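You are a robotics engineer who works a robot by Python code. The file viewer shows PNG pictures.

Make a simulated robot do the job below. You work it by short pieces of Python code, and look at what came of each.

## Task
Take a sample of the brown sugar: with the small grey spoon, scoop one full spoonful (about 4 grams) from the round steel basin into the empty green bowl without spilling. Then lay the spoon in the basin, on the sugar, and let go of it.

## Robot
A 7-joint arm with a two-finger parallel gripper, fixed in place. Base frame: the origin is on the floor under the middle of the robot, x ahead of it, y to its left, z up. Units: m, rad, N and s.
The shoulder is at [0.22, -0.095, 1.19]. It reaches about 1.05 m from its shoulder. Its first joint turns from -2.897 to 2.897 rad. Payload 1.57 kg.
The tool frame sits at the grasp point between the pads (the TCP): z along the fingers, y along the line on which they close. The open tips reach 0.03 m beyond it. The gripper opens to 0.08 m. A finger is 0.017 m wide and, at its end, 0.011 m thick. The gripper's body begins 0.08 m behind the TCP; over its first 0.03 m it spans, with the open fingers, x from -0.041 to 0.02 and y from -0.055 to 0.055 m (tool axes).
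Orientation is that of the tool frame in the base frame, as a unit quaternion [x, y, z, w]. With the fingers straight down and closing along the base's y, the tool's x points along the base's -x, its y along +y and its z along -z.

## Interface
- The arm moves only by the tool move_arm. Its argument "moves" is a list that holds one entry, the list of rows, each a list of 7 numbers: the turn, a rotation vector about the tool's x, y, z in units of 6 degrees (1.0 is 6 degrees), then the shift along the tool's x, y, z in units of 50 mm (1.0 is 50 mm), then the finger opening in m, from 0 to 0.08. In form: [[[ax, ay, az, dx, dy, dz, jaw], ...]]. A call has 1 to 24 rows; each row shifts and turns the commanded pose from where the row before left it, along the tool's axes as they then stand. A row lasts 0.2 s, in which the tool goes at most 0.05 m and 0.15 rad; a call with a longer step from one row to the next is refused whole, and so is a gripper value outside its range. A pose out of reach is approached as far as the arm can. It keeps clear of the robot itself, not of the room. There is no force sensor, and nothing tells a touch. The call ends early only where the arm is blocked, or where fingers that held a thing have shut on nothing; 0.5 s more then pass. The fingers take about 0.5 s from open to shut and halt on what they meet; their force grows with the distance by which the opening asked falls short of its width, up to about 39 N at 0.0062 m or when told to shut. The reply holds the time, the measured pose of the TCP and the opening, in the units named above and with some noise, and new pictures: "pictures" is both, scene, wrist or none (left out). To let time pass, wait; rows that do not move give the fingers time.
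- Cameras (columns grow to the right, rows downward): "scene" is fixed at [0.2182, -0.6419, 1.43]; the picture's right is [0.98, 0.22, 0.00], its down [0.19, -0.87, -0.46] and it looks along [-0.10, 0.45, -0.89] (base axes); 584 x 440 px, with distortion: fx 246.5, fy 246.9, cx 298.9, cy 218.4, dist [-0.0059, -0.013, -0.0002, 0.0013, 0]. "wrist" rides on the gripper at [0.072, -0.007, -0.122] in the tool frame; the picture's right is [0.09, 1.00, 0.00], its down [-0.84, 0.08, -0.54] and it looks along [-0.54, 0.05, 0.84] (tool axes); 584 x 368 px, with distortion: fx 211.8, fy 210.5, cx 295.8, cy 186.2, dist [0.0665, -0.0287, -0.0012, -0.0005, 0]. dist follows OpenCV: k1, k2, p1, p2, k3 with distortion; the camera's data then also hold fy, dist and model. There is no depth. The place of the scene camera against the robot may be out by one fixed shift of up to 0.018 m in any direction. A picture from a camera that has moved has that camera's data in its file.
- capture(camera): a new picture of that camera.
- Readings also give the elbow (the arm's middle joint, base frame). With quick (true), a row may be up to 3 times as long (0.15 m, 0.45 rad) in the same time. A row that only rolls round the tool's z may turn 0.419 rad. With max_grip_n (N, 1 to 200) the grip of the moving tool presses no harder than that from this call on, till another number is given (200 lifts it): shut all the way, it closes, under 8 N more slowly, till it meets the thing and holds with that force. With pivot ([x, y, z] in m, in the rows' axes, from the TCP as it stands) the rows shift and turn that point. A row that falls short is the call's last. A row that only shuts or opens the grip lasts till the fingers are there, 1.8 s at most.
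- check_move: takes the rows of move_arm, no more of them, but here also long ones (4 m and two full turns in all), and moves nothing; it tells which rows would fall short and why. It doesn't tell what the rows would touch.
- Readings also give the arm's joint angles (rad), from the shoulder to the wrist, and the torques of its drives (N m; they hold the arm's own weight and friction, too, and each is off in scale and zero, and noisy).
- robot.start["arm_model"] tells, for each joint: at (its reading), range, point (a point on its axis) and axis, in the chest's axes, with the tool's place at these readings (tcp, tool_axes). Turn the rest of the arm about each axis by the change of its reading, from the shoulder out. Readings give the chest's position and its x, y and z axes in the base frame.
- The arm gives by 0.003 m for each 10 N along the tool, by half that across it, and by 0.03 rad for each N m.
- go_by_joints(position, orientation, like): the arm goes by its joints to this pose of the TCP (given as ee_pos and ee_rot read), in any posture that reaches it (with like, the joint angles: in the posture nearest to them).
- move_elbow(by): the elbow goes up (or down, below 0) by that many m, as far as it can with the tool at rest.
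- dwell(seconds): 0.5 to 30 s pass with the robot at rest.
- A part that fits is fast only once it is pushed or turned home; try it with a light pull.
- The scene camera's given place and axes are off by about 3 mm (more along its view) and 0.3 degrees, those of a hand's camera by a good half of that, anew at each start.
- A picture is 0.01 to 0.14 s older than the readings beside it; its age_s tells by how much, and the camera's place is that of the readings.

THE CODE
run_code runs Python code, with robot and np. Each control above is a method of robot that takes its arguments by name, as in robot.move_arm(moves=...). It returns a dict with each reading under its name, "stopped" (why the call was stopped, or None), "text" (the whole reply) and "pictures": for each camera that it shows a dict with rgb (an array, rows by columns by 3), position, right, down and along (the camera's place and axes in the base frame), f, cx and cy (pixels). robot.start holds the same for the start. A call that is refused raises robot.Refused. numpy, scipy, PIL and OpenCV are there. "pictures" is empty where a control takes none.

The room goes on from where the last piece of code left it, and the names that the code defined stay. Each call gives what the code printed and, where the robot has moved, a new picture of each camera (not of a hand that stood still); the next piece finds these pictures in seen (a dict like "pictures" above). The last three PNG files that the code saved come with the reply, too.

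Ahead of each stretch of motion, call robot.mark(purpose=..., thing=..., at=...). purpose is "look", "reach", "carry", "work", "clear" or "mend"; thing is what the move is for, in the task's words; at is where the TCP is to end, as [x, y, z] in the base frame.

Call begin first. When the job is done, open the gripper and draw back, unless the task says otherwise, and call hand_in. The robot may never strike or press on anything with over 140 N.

Request:
begin()

```text
The code runs in /workdir/runs/start0.
time_s: 0.0
ee_pos: [-0.0129, -0.5914, 1.0234]
ee_rot: [0.0, 1.0, 0.0, 0.0]
finger_gap: 0.08
joint angles: [1.953, 0.595, -0.077, 1.878, -0.134, 0.78, -2.272]
joint torques: [-0.29, -25.23, -0.23, -7.03, -0.02, 0.12, 0.17]
elbow: [0.1149, -0.3524, 1.5244]
chest position: [0.2201, -0.0019, 1.1892]
chest axes: [[1.0, 0.0004, -0.0004], [-0.0004, 1.0, 0.0017], [0.0004, -0.0017, 1.0]]
at 0 s; pictures: scene, wrist
```

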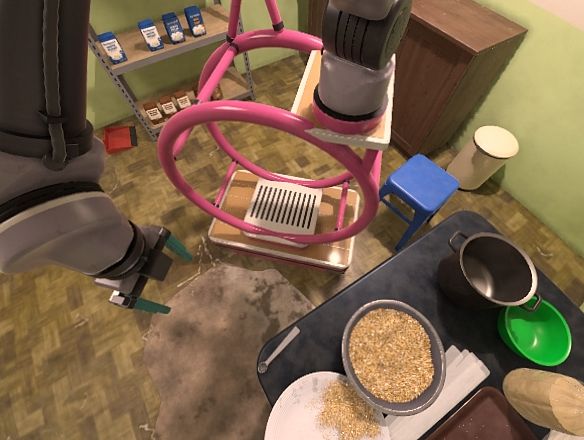

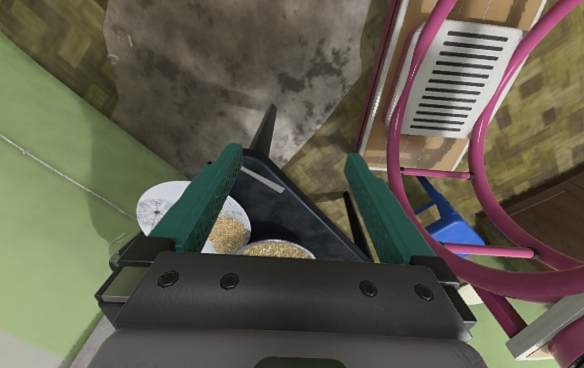

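```python
import cv2, pickle
from PIL import Image
st=robot.start
print({k:v for k,v in st.items() if k not in('pictures',)})
for c,p in st['pictures'].items():
    print(c,{k:v for k,v in p.items() if k!='rgb'})
def crop(p,box,s,name):
    rgb=p['rgb'] if isinstance(p,dict) else p
    x0,y0,x1,y1=box
    im=cv2.resize(np.ascontiguousarray(rgb[y0:y1,x0:x1]).astype(np.uint8),None,fx=s,fy=s,interpolation=cv2.INTER_CUBIC)
    Image.fromarray(im).save(name)
S0=st['pictures']['scene'];W0=st['pictures']['wrist']
crop(S0,(240,200,584,440),4,'a.png')
crop(W0,(120,90,380,280),5,'b.png')
crop(S0,(245,315,325,390),12,'c.png')
```

```text
{'stopped': None, 'text': 'time_s: 0.0\nee_pos: [-0.0129, -0.5914, 1.0234]\nee_rot: [0.0, 1.0, 0.0, 0.0]\nfinger_gap: 0.08\njoint angles: [1.953, 0.595, -0.077, 1.878, -0.134, 0.78, -2.272]\njoint torques: [-0.29, -25.23, -0.23, -7.03, -0.02, 0.12, 0.17]\nelbow: [0.1149, -0.3524, 1.5244]\nchest position: [0.2201, -0.0019, 1.1892]\nchest axes: [[1.0, 0.0004, -0.0004], [-0.0004, 1.0, 0.0017], [0.0004, -0.0017, 1.0]]', 'time_s': 0.0, 'ee_pos': [-0.0129, -0.5914, 1.0234], 'ee_rot': [0.0, 1.0, 0.0, 0.0], 'finger_gap': 0.08, 'joint angles': [1.953, 0.595, -0.077, 1.878, -0.134, 0.78, -2.272], 'joint torques': [-0.29, -25.23, -0.23, -7.03, -0.02, 0.12, 0.17], 'elbow': [0.1149, -0.3524, 1.5244], 'chest position': [0.2201, -0.0019, 1.1892], 'chest axes': [[1.0, 0.0004, -0.0004], [-0.0004, 1.0, 0.0017], [0.0004, -0.0017, 1.0]], 'arm_model': {'at': [1.9532, 0.59498, -0.07592, 1.87815, -0.13369, 0.77946, -2.27312], 'range': [[-2.86234, 2.86234], [-1.46608, 2.05949], [-2.56563, 2.56563], [0.03491, 2.56563], [-2.86234, 2.86234], [-2.86234, 2.86234], [-3.00197, 3.00197]], 'point': [[-0.0004, -0.0933, -0.1493], [-0.0005, -0.093, 0.0007], [-0.0278, -0.1606, 0.1088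], [-0.1069, -0.3484, 0.3384], [-0.1563, -0.445, 0.2671], [-0.2341, -0.5884, 0.062], [-0.2341, -0.5886, -0.008]], 'axis': [[0.0004, -0.0017, -1.0], [0.9278, -0.3731, 0.001], [-0.2095, -0.5186, 0.8289], [0.9017, -0.4304, -0.0414], [-0.2972, -0.5473, -0.7824], [0.6615, -0.5602, -0.4986], [0.0004, -0.0022, -1.0]], 'slides': [False, False, False, False, False, False, False], 'tcp': [-0.234, -0.5889, -0.163], 'tool_axes': [[-1.0, -0.0004, -0.0004], [-0.0004, 1.0, -0.0022], [0.0004, -0.0022, -1.0]]}}
scene {'position': array([ 0.2182, -0.6419,  1.43  ]), 'right': array([0.9764, 0.2159, 0.    ]), 'down': array([ 0.1915, -0.8662, -0.4615]), 'along': array([-0.0997,  0.4507, -0.8871]), 'f': 246.5, 'cx': 298.9, 'cy': 218.4, 'fy': 246.9, 'dist': array([-0.0059, -0.013 , -0.0002,  0.0013,  0.    ]), 'model': 'radial', 'age_s': 0.043}
wrist {'position': array([-0.0854, -0.5991,  1.1455]), 'right': array([-9.360e-02,  9.956e-01,  6.000e-04]), 'down': array([0.8374, 0.0784, 0.541 ]), 'along': array([ 0.5386,  0.0512, -0.8411]), 'f': 211.8, 'cx': 295.8, 'cy': 186.2, 'fy': 210.5, 'dist': array([ 0.0665, -0.0287, -0.0012, -0.0005,  0.    ]), 'model': 'radial', 'age_s': 0.049}
at 0 s; pictures: a.png, b.png, c.png
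```

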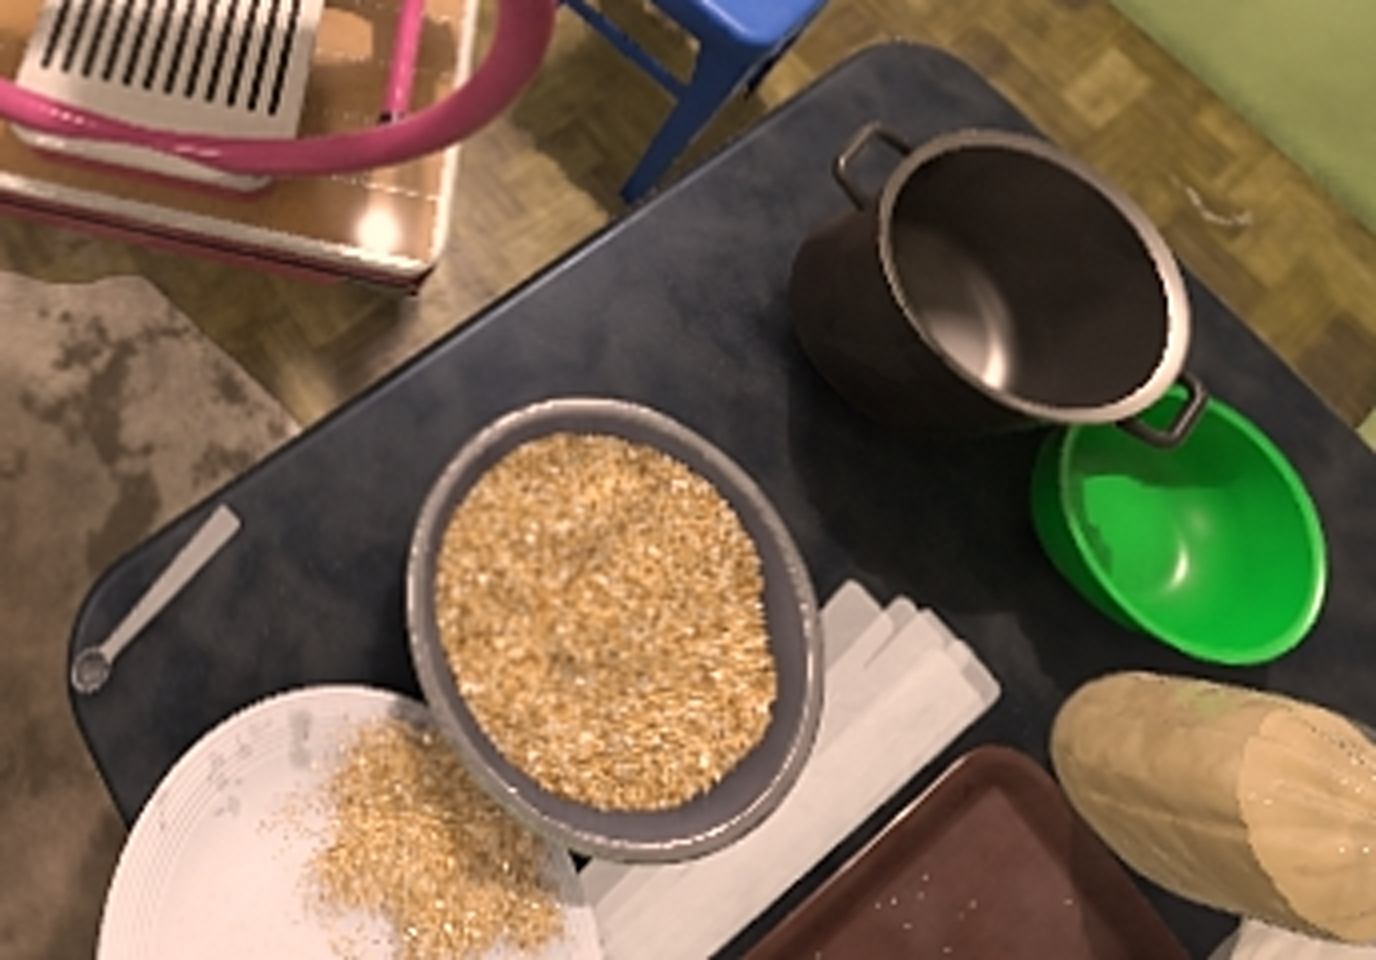

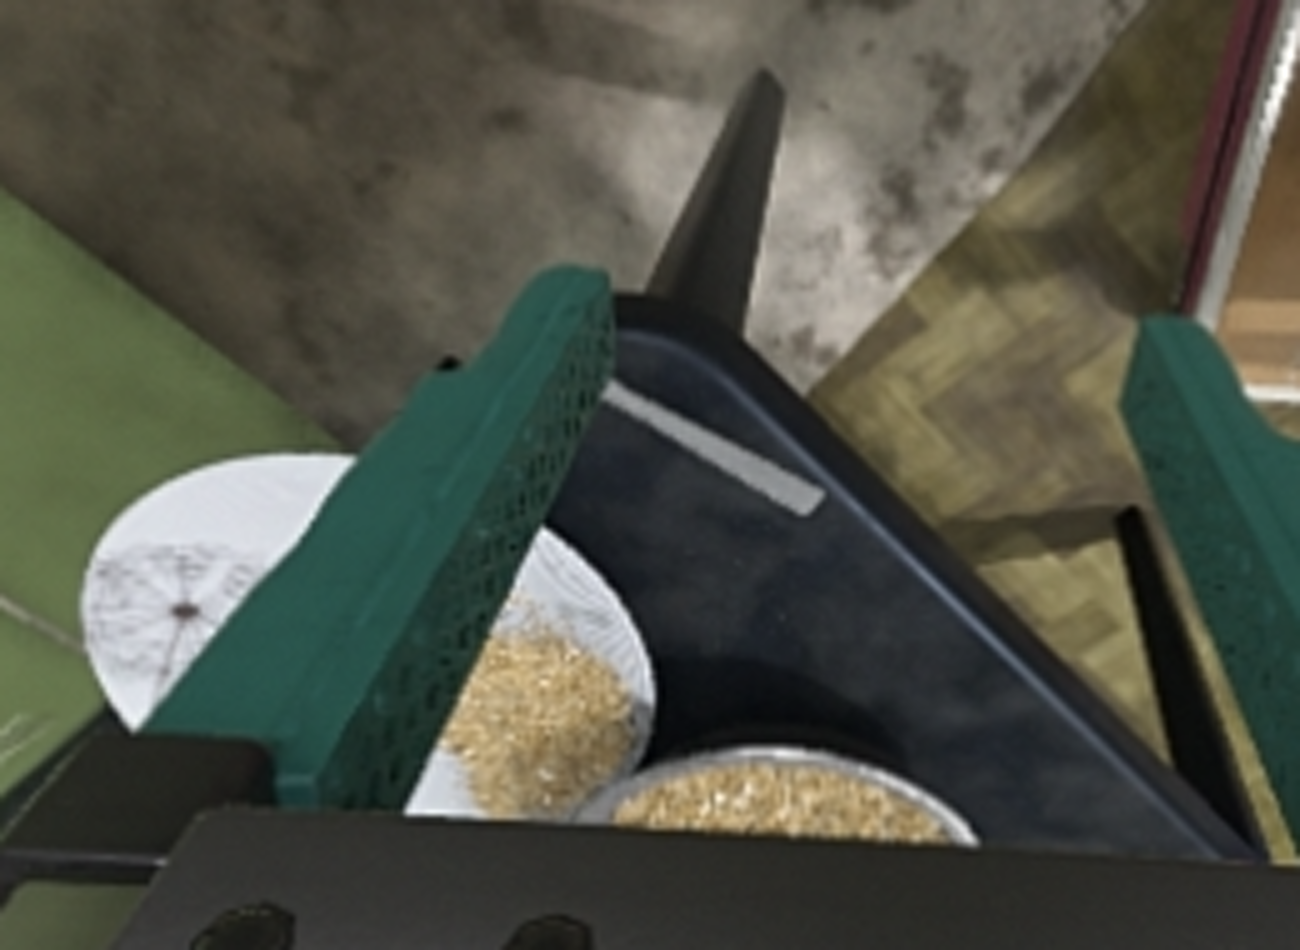

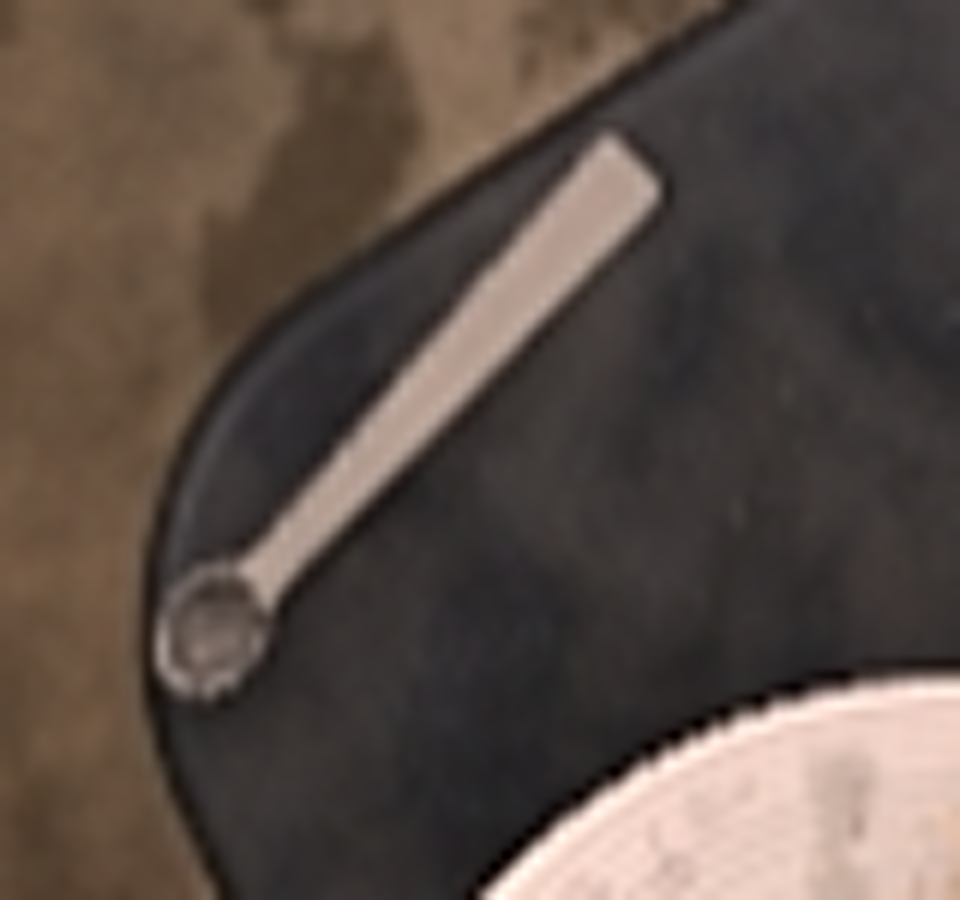

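```python
from scipy.spatial.transform import Rotation as Rot
from scipy.optimize import least_squares
np.set_printoptions(precision=4,suppress=True,linewidth=150)
def K(p): return np.array([[p['f'],0,p['cx']],[0,p['fy'],p['cy']],[0,0,1.]])
def Rc(p):
    M=np.array([p['right'],p['down'],p['along']]).T
    u,s,vt=np.linalg.svd(M); return u@vt
def ray(p,uv):
    n=cv2.undistortPointsIter(np.array([[uv]],float),K(p),np.array(p['dist']),None,None,(cv2.TERM_CRITERIA_COUNT|cv2.TERM_CRITERIA_EPS,50,1e-9))[0,0]
    d=Rc(p)@np.array([n[0],n[1],1]); return np.array(p['position'],float),d/np.linalg.norm(d)
def proj(p,X):
    X=np.atleast_2d(np.array(X,float)); Y=(X-p['position'])@Rc(p)
    return cv2.projectPoints(Y,np.zeros(3),np.zeros(3),K(p),np.array(p['dist']))[0][:,0]
def onz(p,uv,z):
    o,d=ray(p,uv); return o+d*(z-o[2])/d[2]
def tri(obs):
    A=np.zeros((3,3));b=np.zeros(3);rs=[ray(p,uv) for p,uv in obs]
    for o,d in rs:
        M=np.eye(3)-np.outer(d,d);A+=M;b+=M@o
    X=np.linalg.solve(A,b)
    return X,[float(np.linalg.norm(np.cross(X-o,d))) for o,d in rs]
def px(box,s,X,Y): return (box[0]+(X+.5)/s-.5,box[1]+(Y+.5)/s-.5)
try:
    ray(S0,(100,100))
except Exception as e:
    print(e)
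    def ray(p,uv):
        n=cv2.undistortPoints(np.array([[uv]],float),K(p),np.array(p['dist']))[0,0]
        d=Rc(p)@np.array([n[0],n[1],1]); return np.array(p['position'],float),d/np.linalg.norm(d)
print(tri([(S0,px((245,315),12,610,130)),(W0,px((120,90),5,826,490))]))
print(tri([(S0,px((245,315),12,665,188)),(W0,px((120,90),5,808,517))]))
crop(S0,(90,210,210,330),8,'a.png')
tcp=np.array(st['ee_pos'])
print(proj(S0,[tcp+[0,.04,-.03],tcp+[0,-.04,-.03]]))
print(proj(W0,[tcp+[0,.04,-.03],tcp+[0,-.04,-.03]]))
crop(S0,(0,0,584,440),2.5,'b.png')
crop(W0,(0,0,584,368),2.5,'c.png')
```

```text
(array([ 0.1977, -0.597 ,  0.714 ]), [0.0021525772899867925, 0.0021525772899865987])
(array([ 0.2123, -0.6054,  0.7172]), [0.00149098786825837, 0.0014909878682580974])
[[186.7477 261.4019]
 [167.2125 305.9562]]
[[346.7883 163.9238]
 [245.4965 155.3151]]
at 0 s; pictures: a.png, b.png, c.png
```

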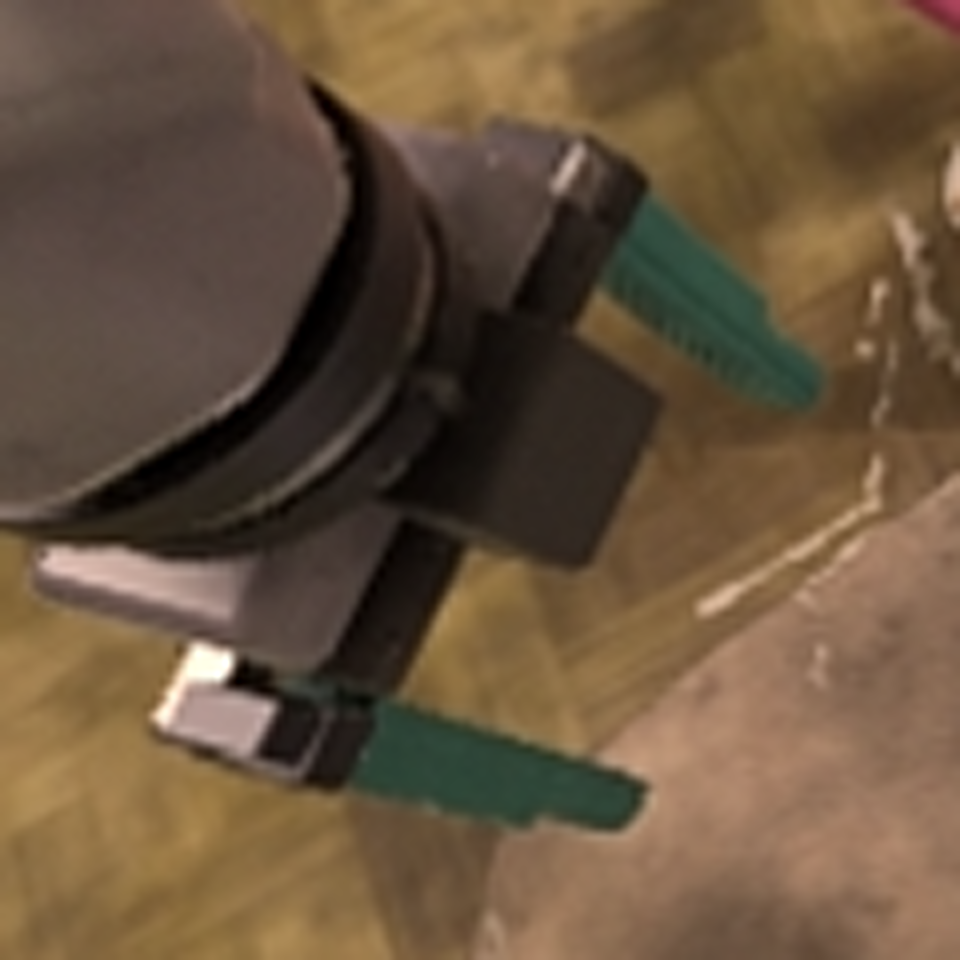

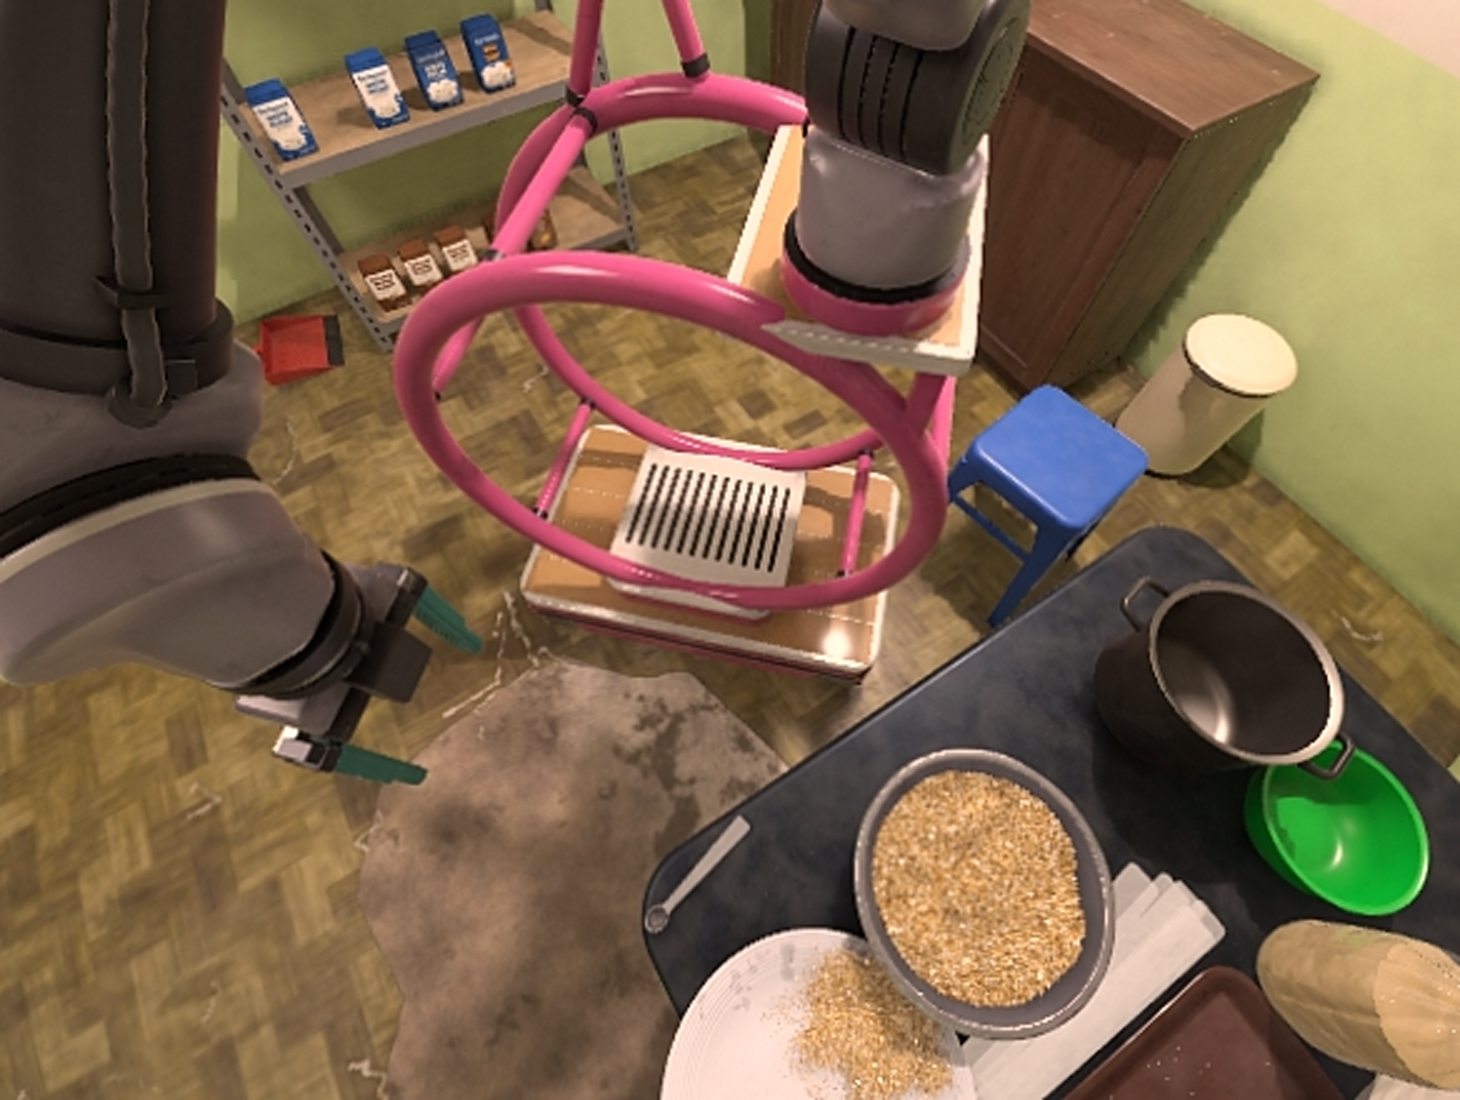

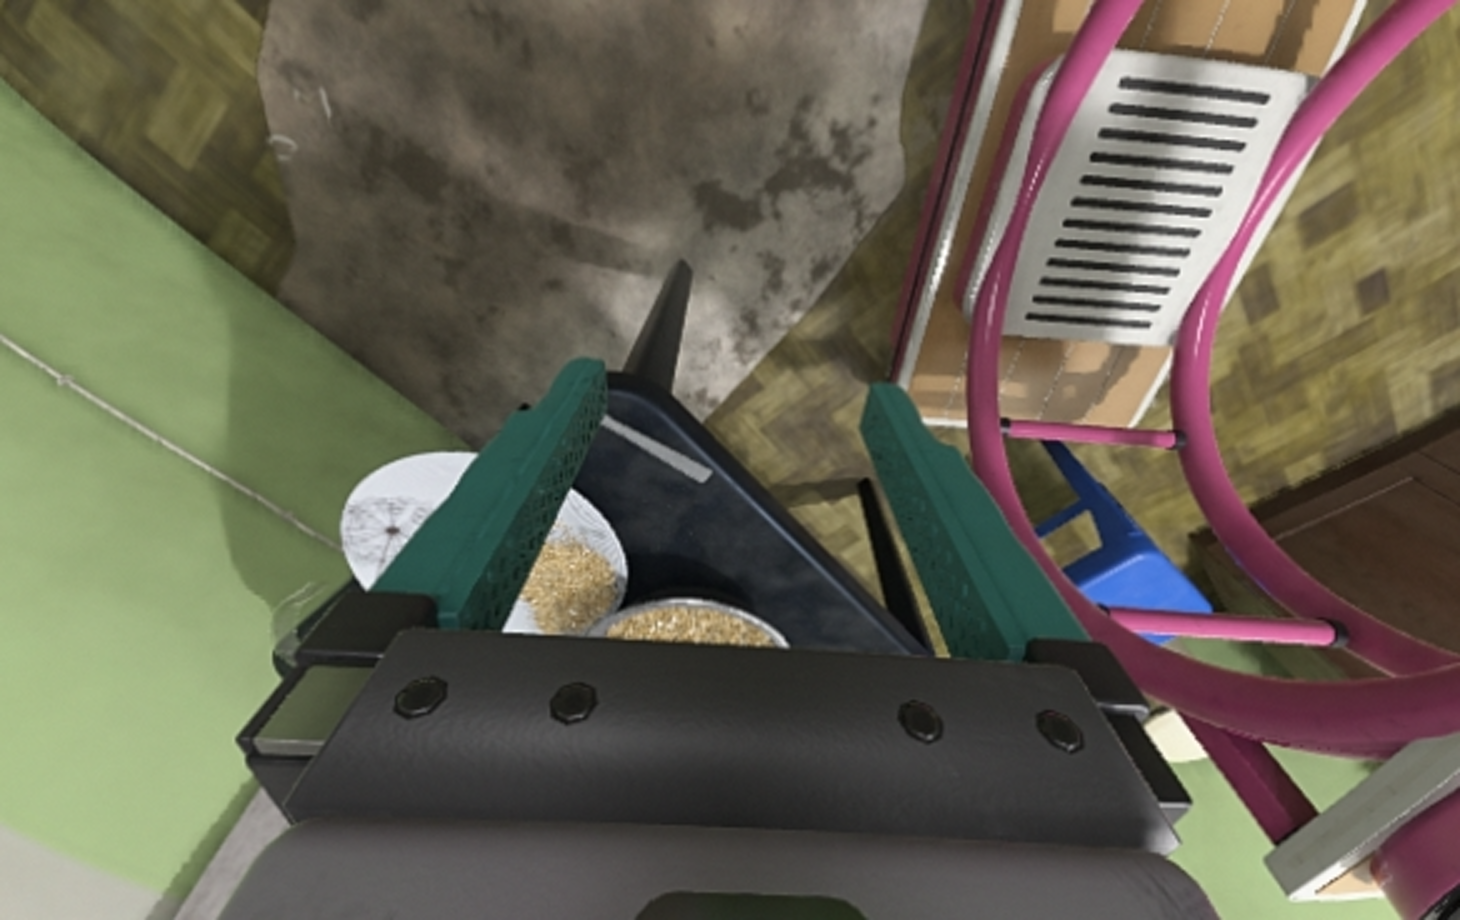

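```python
b=(240,200)
basin_s=[px(b,4,*q) for q in [(580,398),(500,417),(440,480),(408,580),(422,690),(480,785),(570,848),(650,862),(740,835),(800,765),(822,670),(805,570),(745,475),(670,420)]]
basin_w=[px((120,90),5,*q) for q in [(620,782),(700,753),(780,746),(860,762),(930,797),(975,838)]]
def fitcirc(obs,z=None,x0=(0.5,-0.6,0.8,0.1)):
    def f(v):
        zz=v[2] if z is None else z
        return [np.linalg.norm(onz(p,uv,zz)[:2]-v[:2])-v[3] for p,uv in obs]+([] if z is None else [v[2]-z])
    r=least_squares(f,x0); return r.x,np.abs(r.fun).max()
print('basin',fitcirc([(S0,u) for u in basin_s]+[(W0,u) for u in basin_w]))
bowl_s=[px(b,4,*q) for q in [(1062,450),(1060,510),(1090,580),(1150,638),(1230,663),(1300,635),(1328,570),(1305,490),(1250,422),(1215,398)]]
pot_s=[px(b,4,*q) for q in [(880,220),(910,155),(980,128),(1070,155),(1150,225),(1192,320),(1170,390),(1090,425),(1000,398),(920,325)]]
for z in (0.76,0.78,0.8): print('bowl',fitcirc([(S0,u) for u in bowl_s],z))
for z in (0.82,0.85,0.88): print('pot',fitcirc([(S0,u) for u in pot_s],z))
for z in (0.715,0.73): print('spoonbowl',onz(S0,px((245,315),12,212,632),z))
for z in (0.8,0.85,0.9): print('bag',onz(S0,px(b,4,1245,790),z),onz(S0,px(b,4,1280,712),z))
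print('bagbase',onz(S0,px(b,4,1055,740),.71),onz(S0,px(b,4,1110,675),.71))
print('potbase',onz(S0,px(b,4,792,290),.71),onz(S0,px(b,4,880,415),.71))
am=st['arm_model'];CP=np.array(st['chest position']);CA=np.array(st['chest axes']).T
def FK(q,pts=False):
    T=np.eye(4);P=[]
    for i in range(7):
        a=np.array(am['axis'][i]);a/=np.linalg.norm(a);p=np.array(am['point'][i])
        P.append(CP+CA@(T[:3,:3]@p+T[:3,3]))
        R=Rot.from_rotvec(a*(q[i]-am['at'][i])).as_matrix()
        M=np.eye(4);M[:3,:3]=R;M[:3,3]=p-R@p;T=T@M
    pos=CP+CA@(T[:3,:3]@np.array(am['tcp'])+T[:3,3]);R=CA@T[:3,:3]@np.array(am['tool_axes']).T
    return (pos,R,np.array(P)) if pts else (pos,R)
print(FK(st['joint angles'],True))
```

```text
basin (array([ 0.4362, -0.6074,  0.7723,  0.1208]), np.float64(0.002522029092608541))
bowl (array([ 0.8002, -0.478 ,  0.76  ,  0.0854]), np.float64(0.003142636232430898))
bowl (array([ 0.7828, -0.4829,  0.78  ,  0.0829]), np.float64(0.0030488243916152735))
bowl (array([ 0.7655, -0.4878,  0.8   ,  0.0803]), np.float64(0.0029550163691305503))
pot (array([ 0.6756, -0.3572,  0.82  ,  0.0954]), np.float64(0.0025460010235202057))
pot (array([ 0.6531, -0.3712,  0.85  ,  0.0907]), np.float64(0.002420788284110603))
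pot (array([ 0.6306, -0.3852,  0.88  ,  0.086 ]), np.float64(0.002295575427646357))
spoonbowl [ 0.1384 -0.7071  0.715 ]
spoonbowl [ 0.1401 -0.7058  0.73  ]
bag [ 0.773  -0.6297  0.8   ] [ 0.8002 -0.587   0.8   ]
bag [ 0.729  -0.6307  0.85  ] [ 0.754  -0.5913  0.85  ]
bag [ 0.6849 -0.6317  0.9   ] [ 0.7078 -0.5957  0.9   ]
bagbase [ 0.7321 -0.6203  0.71  ] [ 0.7722 -0.5764  0.71  ]
potbase [ 0.5772 -0.3625  0.71  ] [ 0.6351 -0.441   0.71  ]
(array([-0.0142, -0.5904,  1.0253]), array([[-1.    ,  0.001 , -0.0005],
       [ 0.001 ,  1.    ,  0.0001],
       [ 0.0005,  0.0001, -1.    ]]), array([[ 0.2197, -0.0949,  1.0397],
       [ 0.2196, -0.0949,  1.1897],
       [ 0.1924, -0.1627,  1.2977],
       [ 0.1135, -0.3509,  1.527 ],
       [ 0.064 , -0.4474,  1.4556],
       [-0.0141, -0.5904,  1.2503],
       [-0.0141, -0.5904,  1.1803]]))
at 0 s; pictures: none, as the robot has not moved
```

```python
rng=np.array(am['range'])
def IK(p,R,q0,w=0.002):
    q0=np.array(q0,float)
    def f(q):
        a,B=FK(q); return np.r_[a-p,0.3*Rot.from_matrix(B@R.T).as_rotvec(),w*(q-q0)]
    r=least_squares(f,np.clip(q0,rng[:,0]+1e-3,rng[:,1]-1e-3),bounds=(rng[:,0],rng[:,1])); return r.x,np.linalg.norm(r.fun[:6])
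def Rtool(h,th):
    h=np.radians(h);th=np.radians(th);f=np.array([np.cos(h),np.sin(h),0]);u=np.array([0,0,1.])
    x=np.cos(th)*f+np.sin(th)*u;z=np.sin(th)*f-np.cos(th)*u
    return np.array([x,np.cross(z,x),z]).T
cmd=[np.array(st['ee_pos']),Rot.from_quat(st['ee_rot']).as_matrix()]
def torows(poses,start=None):
    p,R=start or cmd;rows=[]
    for p2,R2,j in poses:
        rows.append([*(Rot.from_matrix(R.T@R2).as_rotvec()/np.radians(6)),*(R.T@(p2-p)/0.05),j]);p,R=p2,R2
    return [[[float(v) for v in r] for r in rows]]
def slerp(R0,R1,s): return R0@Rot.from_rotvec(s*Rot.from_matrix(R0.T@R1).as_rotvec()).as_matrix()
def line(p1,R1,j,n,start=None,ease=True,j0=None):
    p0,R0=start or cmd;out=[]
    for i in range(1,n+1):
        s=i/n
        if ease: s=0.5*s+0.5*(s*s*(3-2*s))
        out.append((p0+s*(np.array(p1)-p0),slerp(R0,R1,s),j if j0 is None else j0+(j-j0)*s))
    return out
for th in (0,20,35,45):
    R=Rtool(238,th);G=np.array([0.187,-0.63,0.715])
    ps=line(G-0.1*R[:,2],R,0.05,14)+line(G-0.025*R[:,2],R,0.05,3,start=(G-0.1*R[:,2],R))
    q=st['joint angles']
    for p_,R_,_ in ps: q,e=IK(p_,R_,q)
    print(th,q,e)
    print(robot.check_move(moves=torows(ps))['text'])
```

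```text
0 [ 1.6821  1.1464  0.0628  1.777  -0.3234  0.2614 -2.4822] 8.352372588172088e-07
every row is in reach
20 [ 1.2724  1.1793 -0.3067  1.9743 -0.0919 -0.2942 -2.128 ] 9.472483447079509e-07
every row is in reach
35 [ 0.9858  1.3247 -0.5007  2.0534  0.2522 -0.5976 -1.994 ] 1.1103157236196405e-06
every row is in reach
45 [ 0.8204  1.454  -0.5793  2.0685  0.4929 -0.7211 -1.9226] 1.1820398058340701e-06
every row is in reach
at 0 s; pictures: scene, wrist
```

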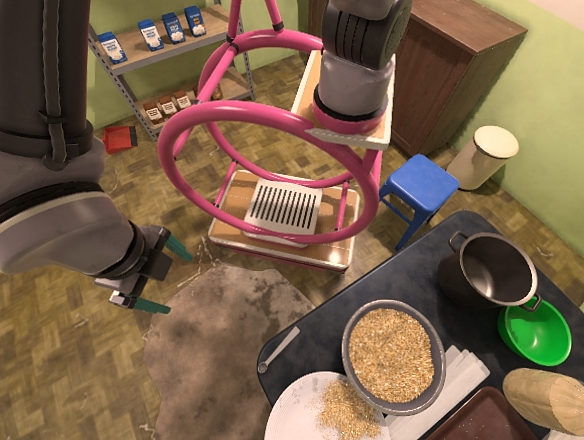

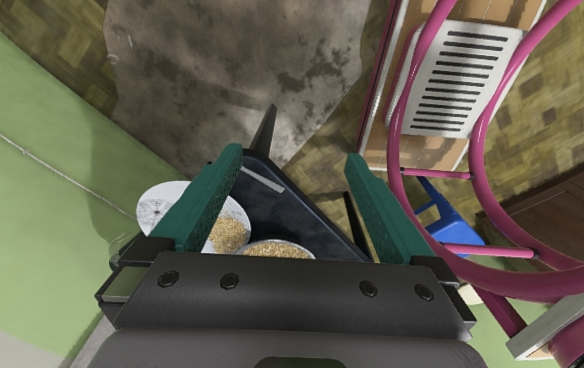

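```python
LOG=[]
def go(poses,pictures='both',**kw):
    r=robot.move_arm(moves=torows(poses),pictures=pictures,**kw)
    cmd[0],cmd[1]=poses[-1][0].copy(),poses[-1][1].copy()
    Rm=Rot.from_quat(r['ee_rot']).as_matrix()
    print(r['text']);print('stopped',r['stopped'],'err',np.array(r['ee_pos'])-cmd[0],Rot.from_matrix(Rm@cmd[1].T).as_rotvec())
    LOG.append(r);return r
R=Rtool(238,30);G=np.array([0.187,-0.63,0.715]);pre=G-0.1*R[:,2]
s=0.62
robot.mark(purpose='reach',thing='small grey spoon',at=[float(v) for v in G-0.025*R[:,2]])
r1=go(line(cmd[0]+s*(pre-cmd[0]),slerp(cmd[1],R,s),0.08,8))
W1=r1['pictures']['wrist'];S1=r1['pictures']['scene']
crop(W1,(0,0,584,368),2.5,'a.png')
```

```text
time_s: 2.7
ee_pos: [0.127, -0.5889, 0.8888]
ee_rot: [-0.3, 0.939, -0.079, -0.146]
finger_gap: 0.08
joint angles: [1.386, 0.803, -0.332, 2.189, -0.178, -0.087, -1.986]
joint torques: [-0.88, -25.29, -3.12, -2.45, -0.01, -0.1, 0.1]
elbow: [0.2696, -0.4288, 1.4613]
joints allow a turn about the tool's z of: [6.283, -3.316]
chest position: [0.2203, -0.002, 1.1892]
chest axes: [[1.0, 0.0001, -0.0006], [-0.0001, 1.0, 0.0017], [0.0006, -0.0017, 1.0]]
stopped None err [-0.0005  0.0001  0.0029] [ 0.002   0.0027 -0.0006]
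at 3 s; pictures: scene, wrist, a.png
```

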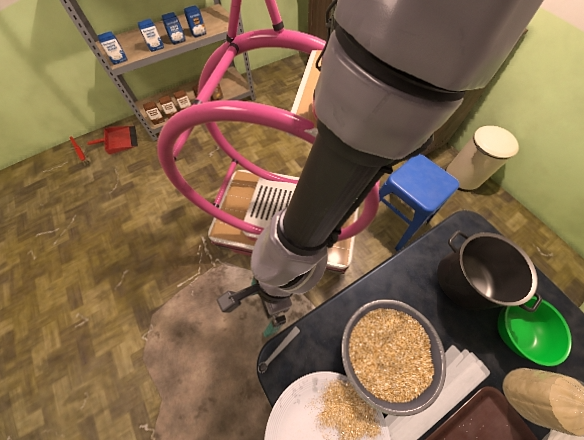

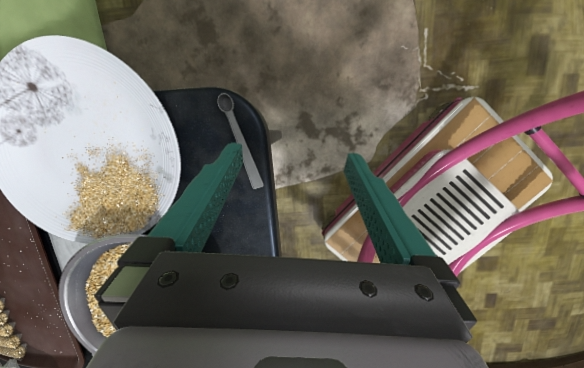

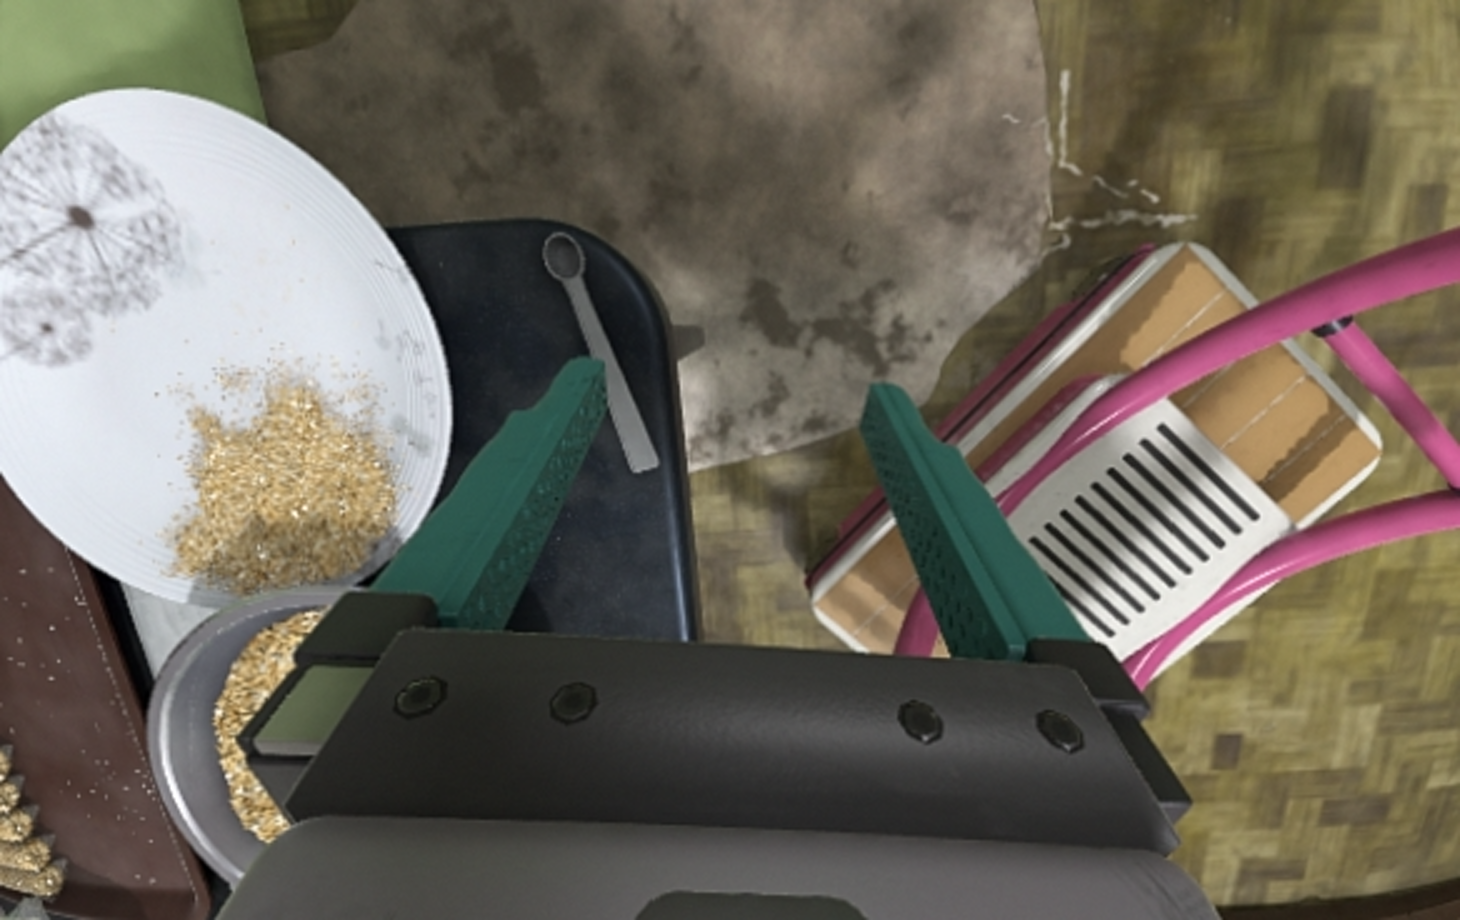

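```python
def cap(c,n=4):
    rs=[robot.capture(camera=c) for _ in range(n)];ps=[r['pictures'][c] for r in rs]
    p=dict(ps[-1]);p['rgb']=np.mean([q['rgb'].astype(float) for q in ps],0).round().astype(np.uint8)
    for k in('position','right','down','along'): p[k]=np.mean([q[k] for q in ps],0)
    p['r']=rs[-1]
    return p
W1=cap('wrist');print(W1['r']['text'],W1['position'],r1['pictures']['wrist']['position'])
crop(W1,(200,80,290,200),9,'a.png')
```

```text
taken [ 0.102  -0.6051  1.0261] [ 0.102  -0.6051  1.0261]
at 3 s; pictures: a.png
```

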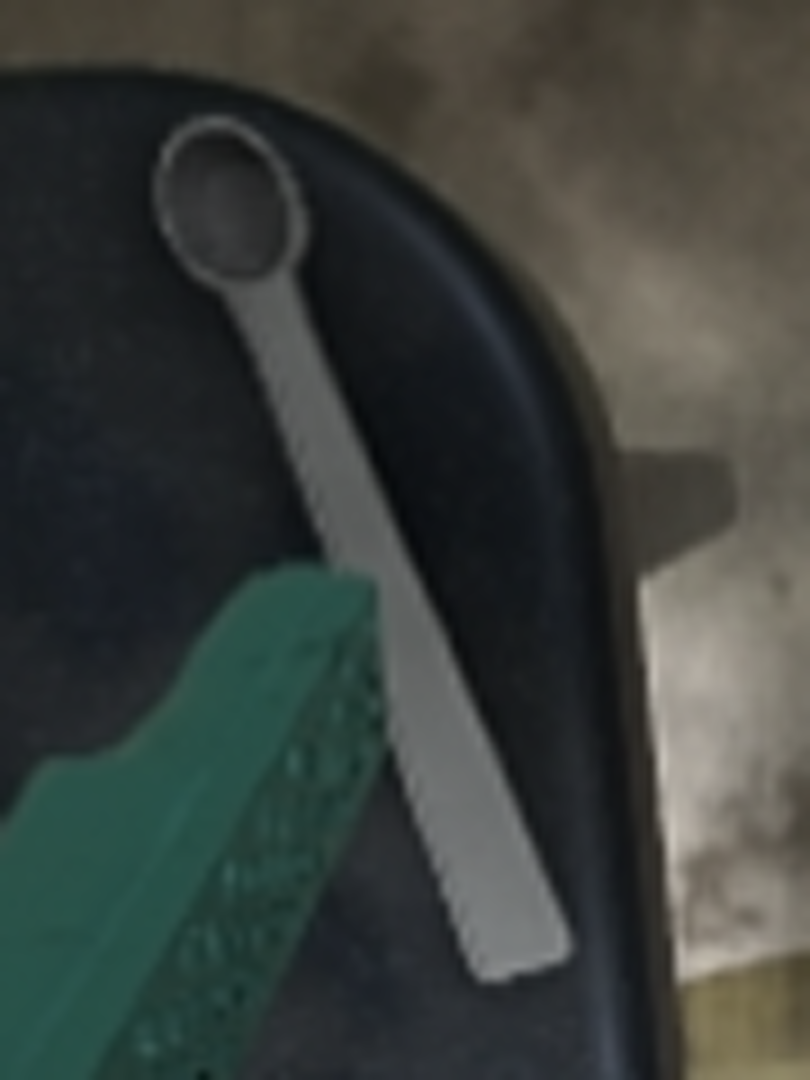

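```python
b1=(200,80)
oA=[(S0,px((245,315),12,610,128)),(W0,px((120,90),5,827,490)),(W1,px(b1,9,578,956))]
oB=[(S0,px((245,315),12,667,188)),(W0,px((120,90),5,808,518)),(W1,px(b1,9,478,987))]
oC=[(S0,px((245,315),12,212,632)),(W1,px(b1,9,231,205))]
for o in(oA,oB): print(tri(o),tri(o[1:]),tri([o[0],o[2]]))
print(tri(oC))
for z in (0.705,0.715,0.725): print(z,onz(*oA[2],z),onz(*oB[2],z),onz(*oC[1],z))
```

```text
(array([ 0.1979, -0.5973,  0.7143]), [0.0028356376226838257, 0.0014748105873214493, 0.001602237563158159]) (array([ 0.1998, -0.5986,  0.7104]), [3.391384303517266e-05, 3.391384303525845e-05]) (array([ 0.1977, -0.5968,  0.7182]), [0.0020926008311961566, 0.0020926008311961753])
(array([ 0.2127, -0.6062,  0.7177]), [0.002409451522362985, 0.0006721706094095094, 0.0018204736730639147]) (array([ 0.2135, -0.6074,  0.716 ]), [0.0006113480498208414, 0.0006113480498211168]) (array([ 0.2126, -0.606 ,  0.7196]), [0.002082135640506241, 0.0020821356405061496])
(array([ 0.1395, -0.7063,  0.7312]), [0.0009359017981385677, 0.00093590179813868])
0.705 [ 0.2014 -0.5986  0.705 ] [ 0.2174 -0.6082  0.705 ] [ 0.1421 -0.716   0.705 ]
0.715 [ 0.1983 -0.5988  0.715 ] [ 0.2138 -0.6081  0.715 ] [ 0.1409 -0.7126  0.715 ]
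0.725 [ 0.1953 -0.599   0.725 ] [ 0.2102 -0.608   0.725 ] [ 0.1396 -0.7091  0.725 ]
at 3 s; pictures: none, as the robot has not moved
```

```python
R=Rtool(237.8,30);G=np.array([0.1885,-0.631,0.715]);pre=G-0.08*R[:,2]
r2=go(line(pre,R,0.042,7,j0=0.08))
W2=cap('wrist');S2=cap('scene')
crop(W2,(220,40,380,240),6,'a.png')
crop(S2,(245,280,345,390),9,'b.png')
```

```text
time_s: 4.5
ee_pos: [0.2074, -0.5967, 0.7858]
ee_rot: [-0.466, 0.846, -0.124, -0.226]
finger_gap: 0.0419
joint angles: [0.997, 1.157, -0.49, 2.166, 0.098, -0.508, -1.984]
joint torques: [-0.7, -27.52, -4.58, -0.59, 0.26, -0.07, 0.17]
elbow: [0.4284, -0.4489, 1.3323]
joints allow a turn about the tool's z of: [6.283, -2.967]
chest position: [0.2205, -0.0021, 1.1892]
chest axes: [[1.0, -0.0001, -0.0008], [0.0001, 1.0, 0.0018], [0.0008, -0.0018, 1.0]]
stopped None err [-0.0024  0.0005  0.0015] [ 0.0021 -0.0004 -0.0021]
at 5 s; pictures: scene, wrist, a.png, b.png
```

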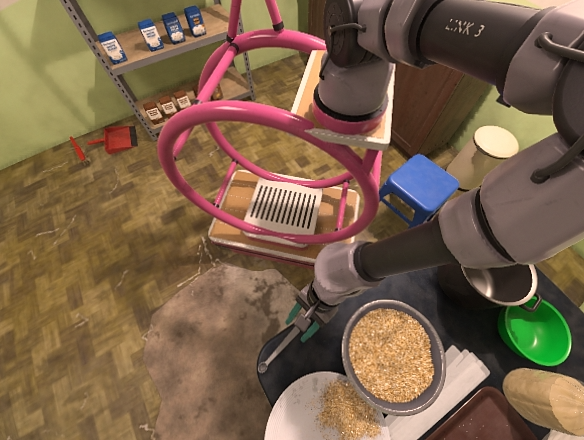

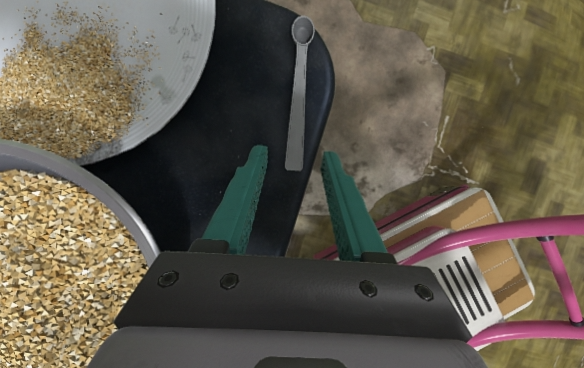

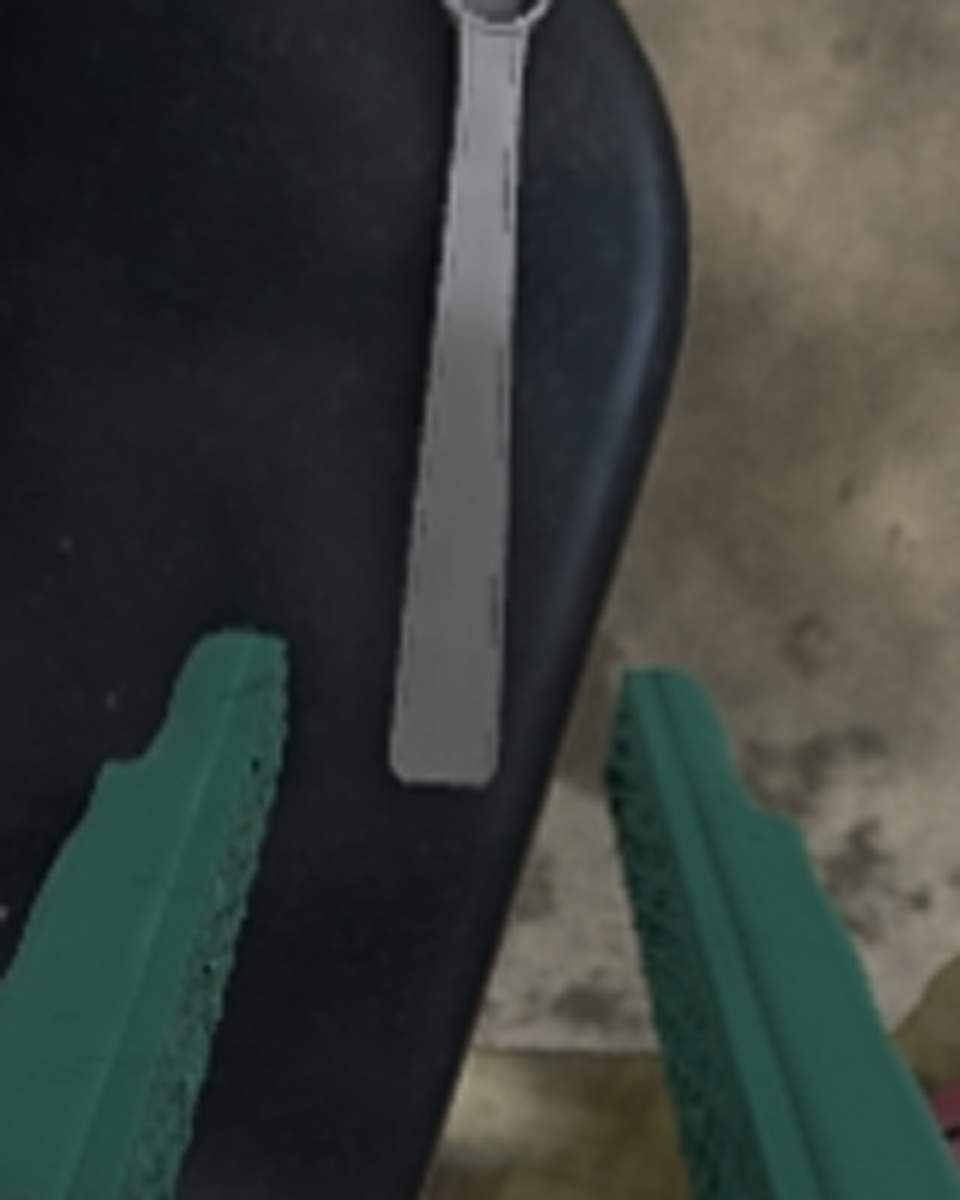

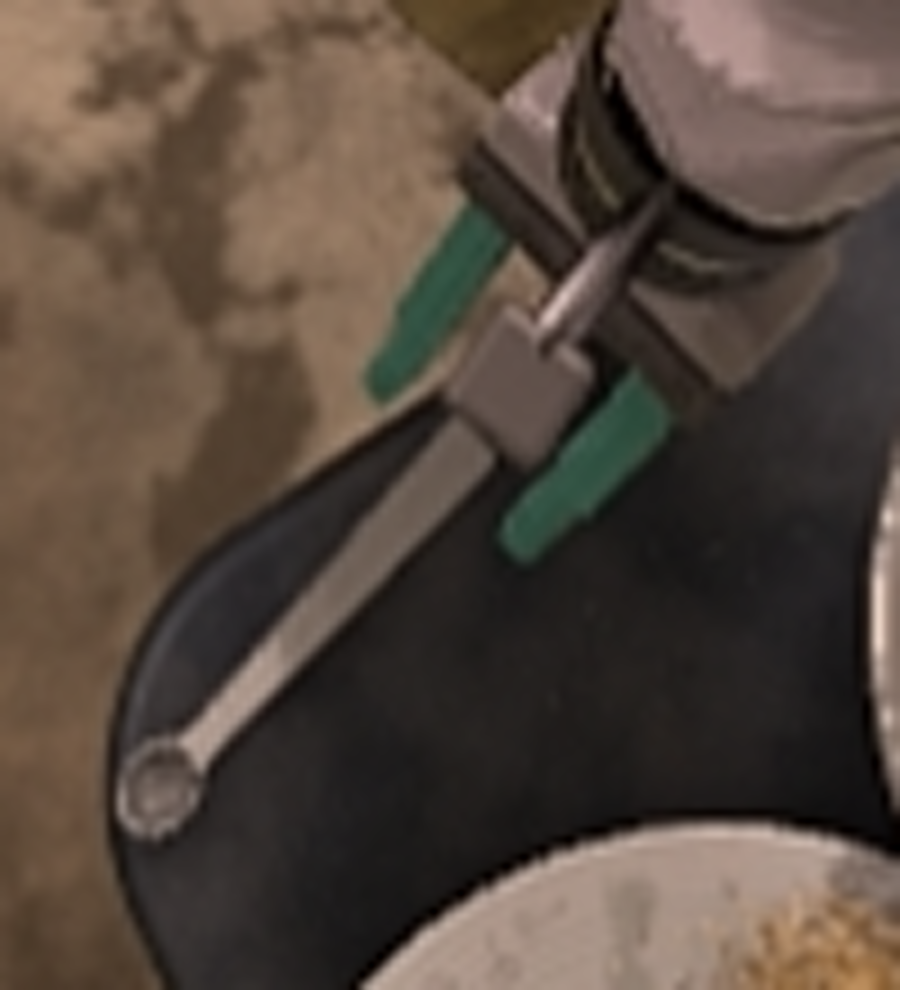

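```python
def ortho(p,z,x0,x1,y0,y1,res=0.0004,gain=1):
    xs=np.arange(x0,x1,res);ys=np.arange(y1,y0,-res);X,Y=np.meshgrid(xs,ys)
    uv=proj(p,np.c_[X.ravel(),Y.ravel(),np.full(X.size,z)]).reshape(*X.shape,2).astype(np.float32)
    im=cv2.remap(np.ascontiguousarray(p['rgb']),uv[...,0],uv[...,1],cv2.INTER_CUBIC)
    return np.clip(im.astype(float)*gain,0,255).astype(np.uint8)
ims=[ortho(p,0.71,0.10,0.34,-0.76,-0.52,gain=2.2) for p in(S0,W0,W1,W2)]
Image.fromarray(np.vstack([np.hstack(ims[:2]),np.hstack(ims[2:])])).save('a.png')
crop(W2,(270,5,340,75),12,'b.png')
b2=(220,40)
oA.append((W2,px(b2,6,498,790)));oB.append((W2,px(b2,6,387,781)))
for o in(oA,oB): print(tri(o),tri(o[1:]),tri(o[2:]),sep='\n')
```

```text
(array([ 0.1973, -0.5973,  0.7157]), [0.002822941488339543, 0.0015558995792026267, 0.001717105630177915, 0.0007495029445193092])
(array([ 0.197 , -0.5982,  0.7158]), [0.0007671240358034173, 0.0011977092154204355, 0.0011112101647261783])
(array([ 0.1969, -0.5981,  0.7198]), [0.0007986062456378199, 0.0007986062456377535])
(array([ 0.2124, -0.6064,  0.7183]), [0.0026047224185584967, 0.0005691229392165267, 0.0016367720926150982, 0.0006410968156490916])
(array([ 0.2123, -0.6073,  0.7182]), [0.0005171643684070462, 0.0008651830639105095, 0.0003579681536580188])
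(array([ 0.2121, -0.6075,  0.7197]), [0.0005503176049168382, 0.000550317604916539])
at 5 s; pictures: a.png, b.png
```

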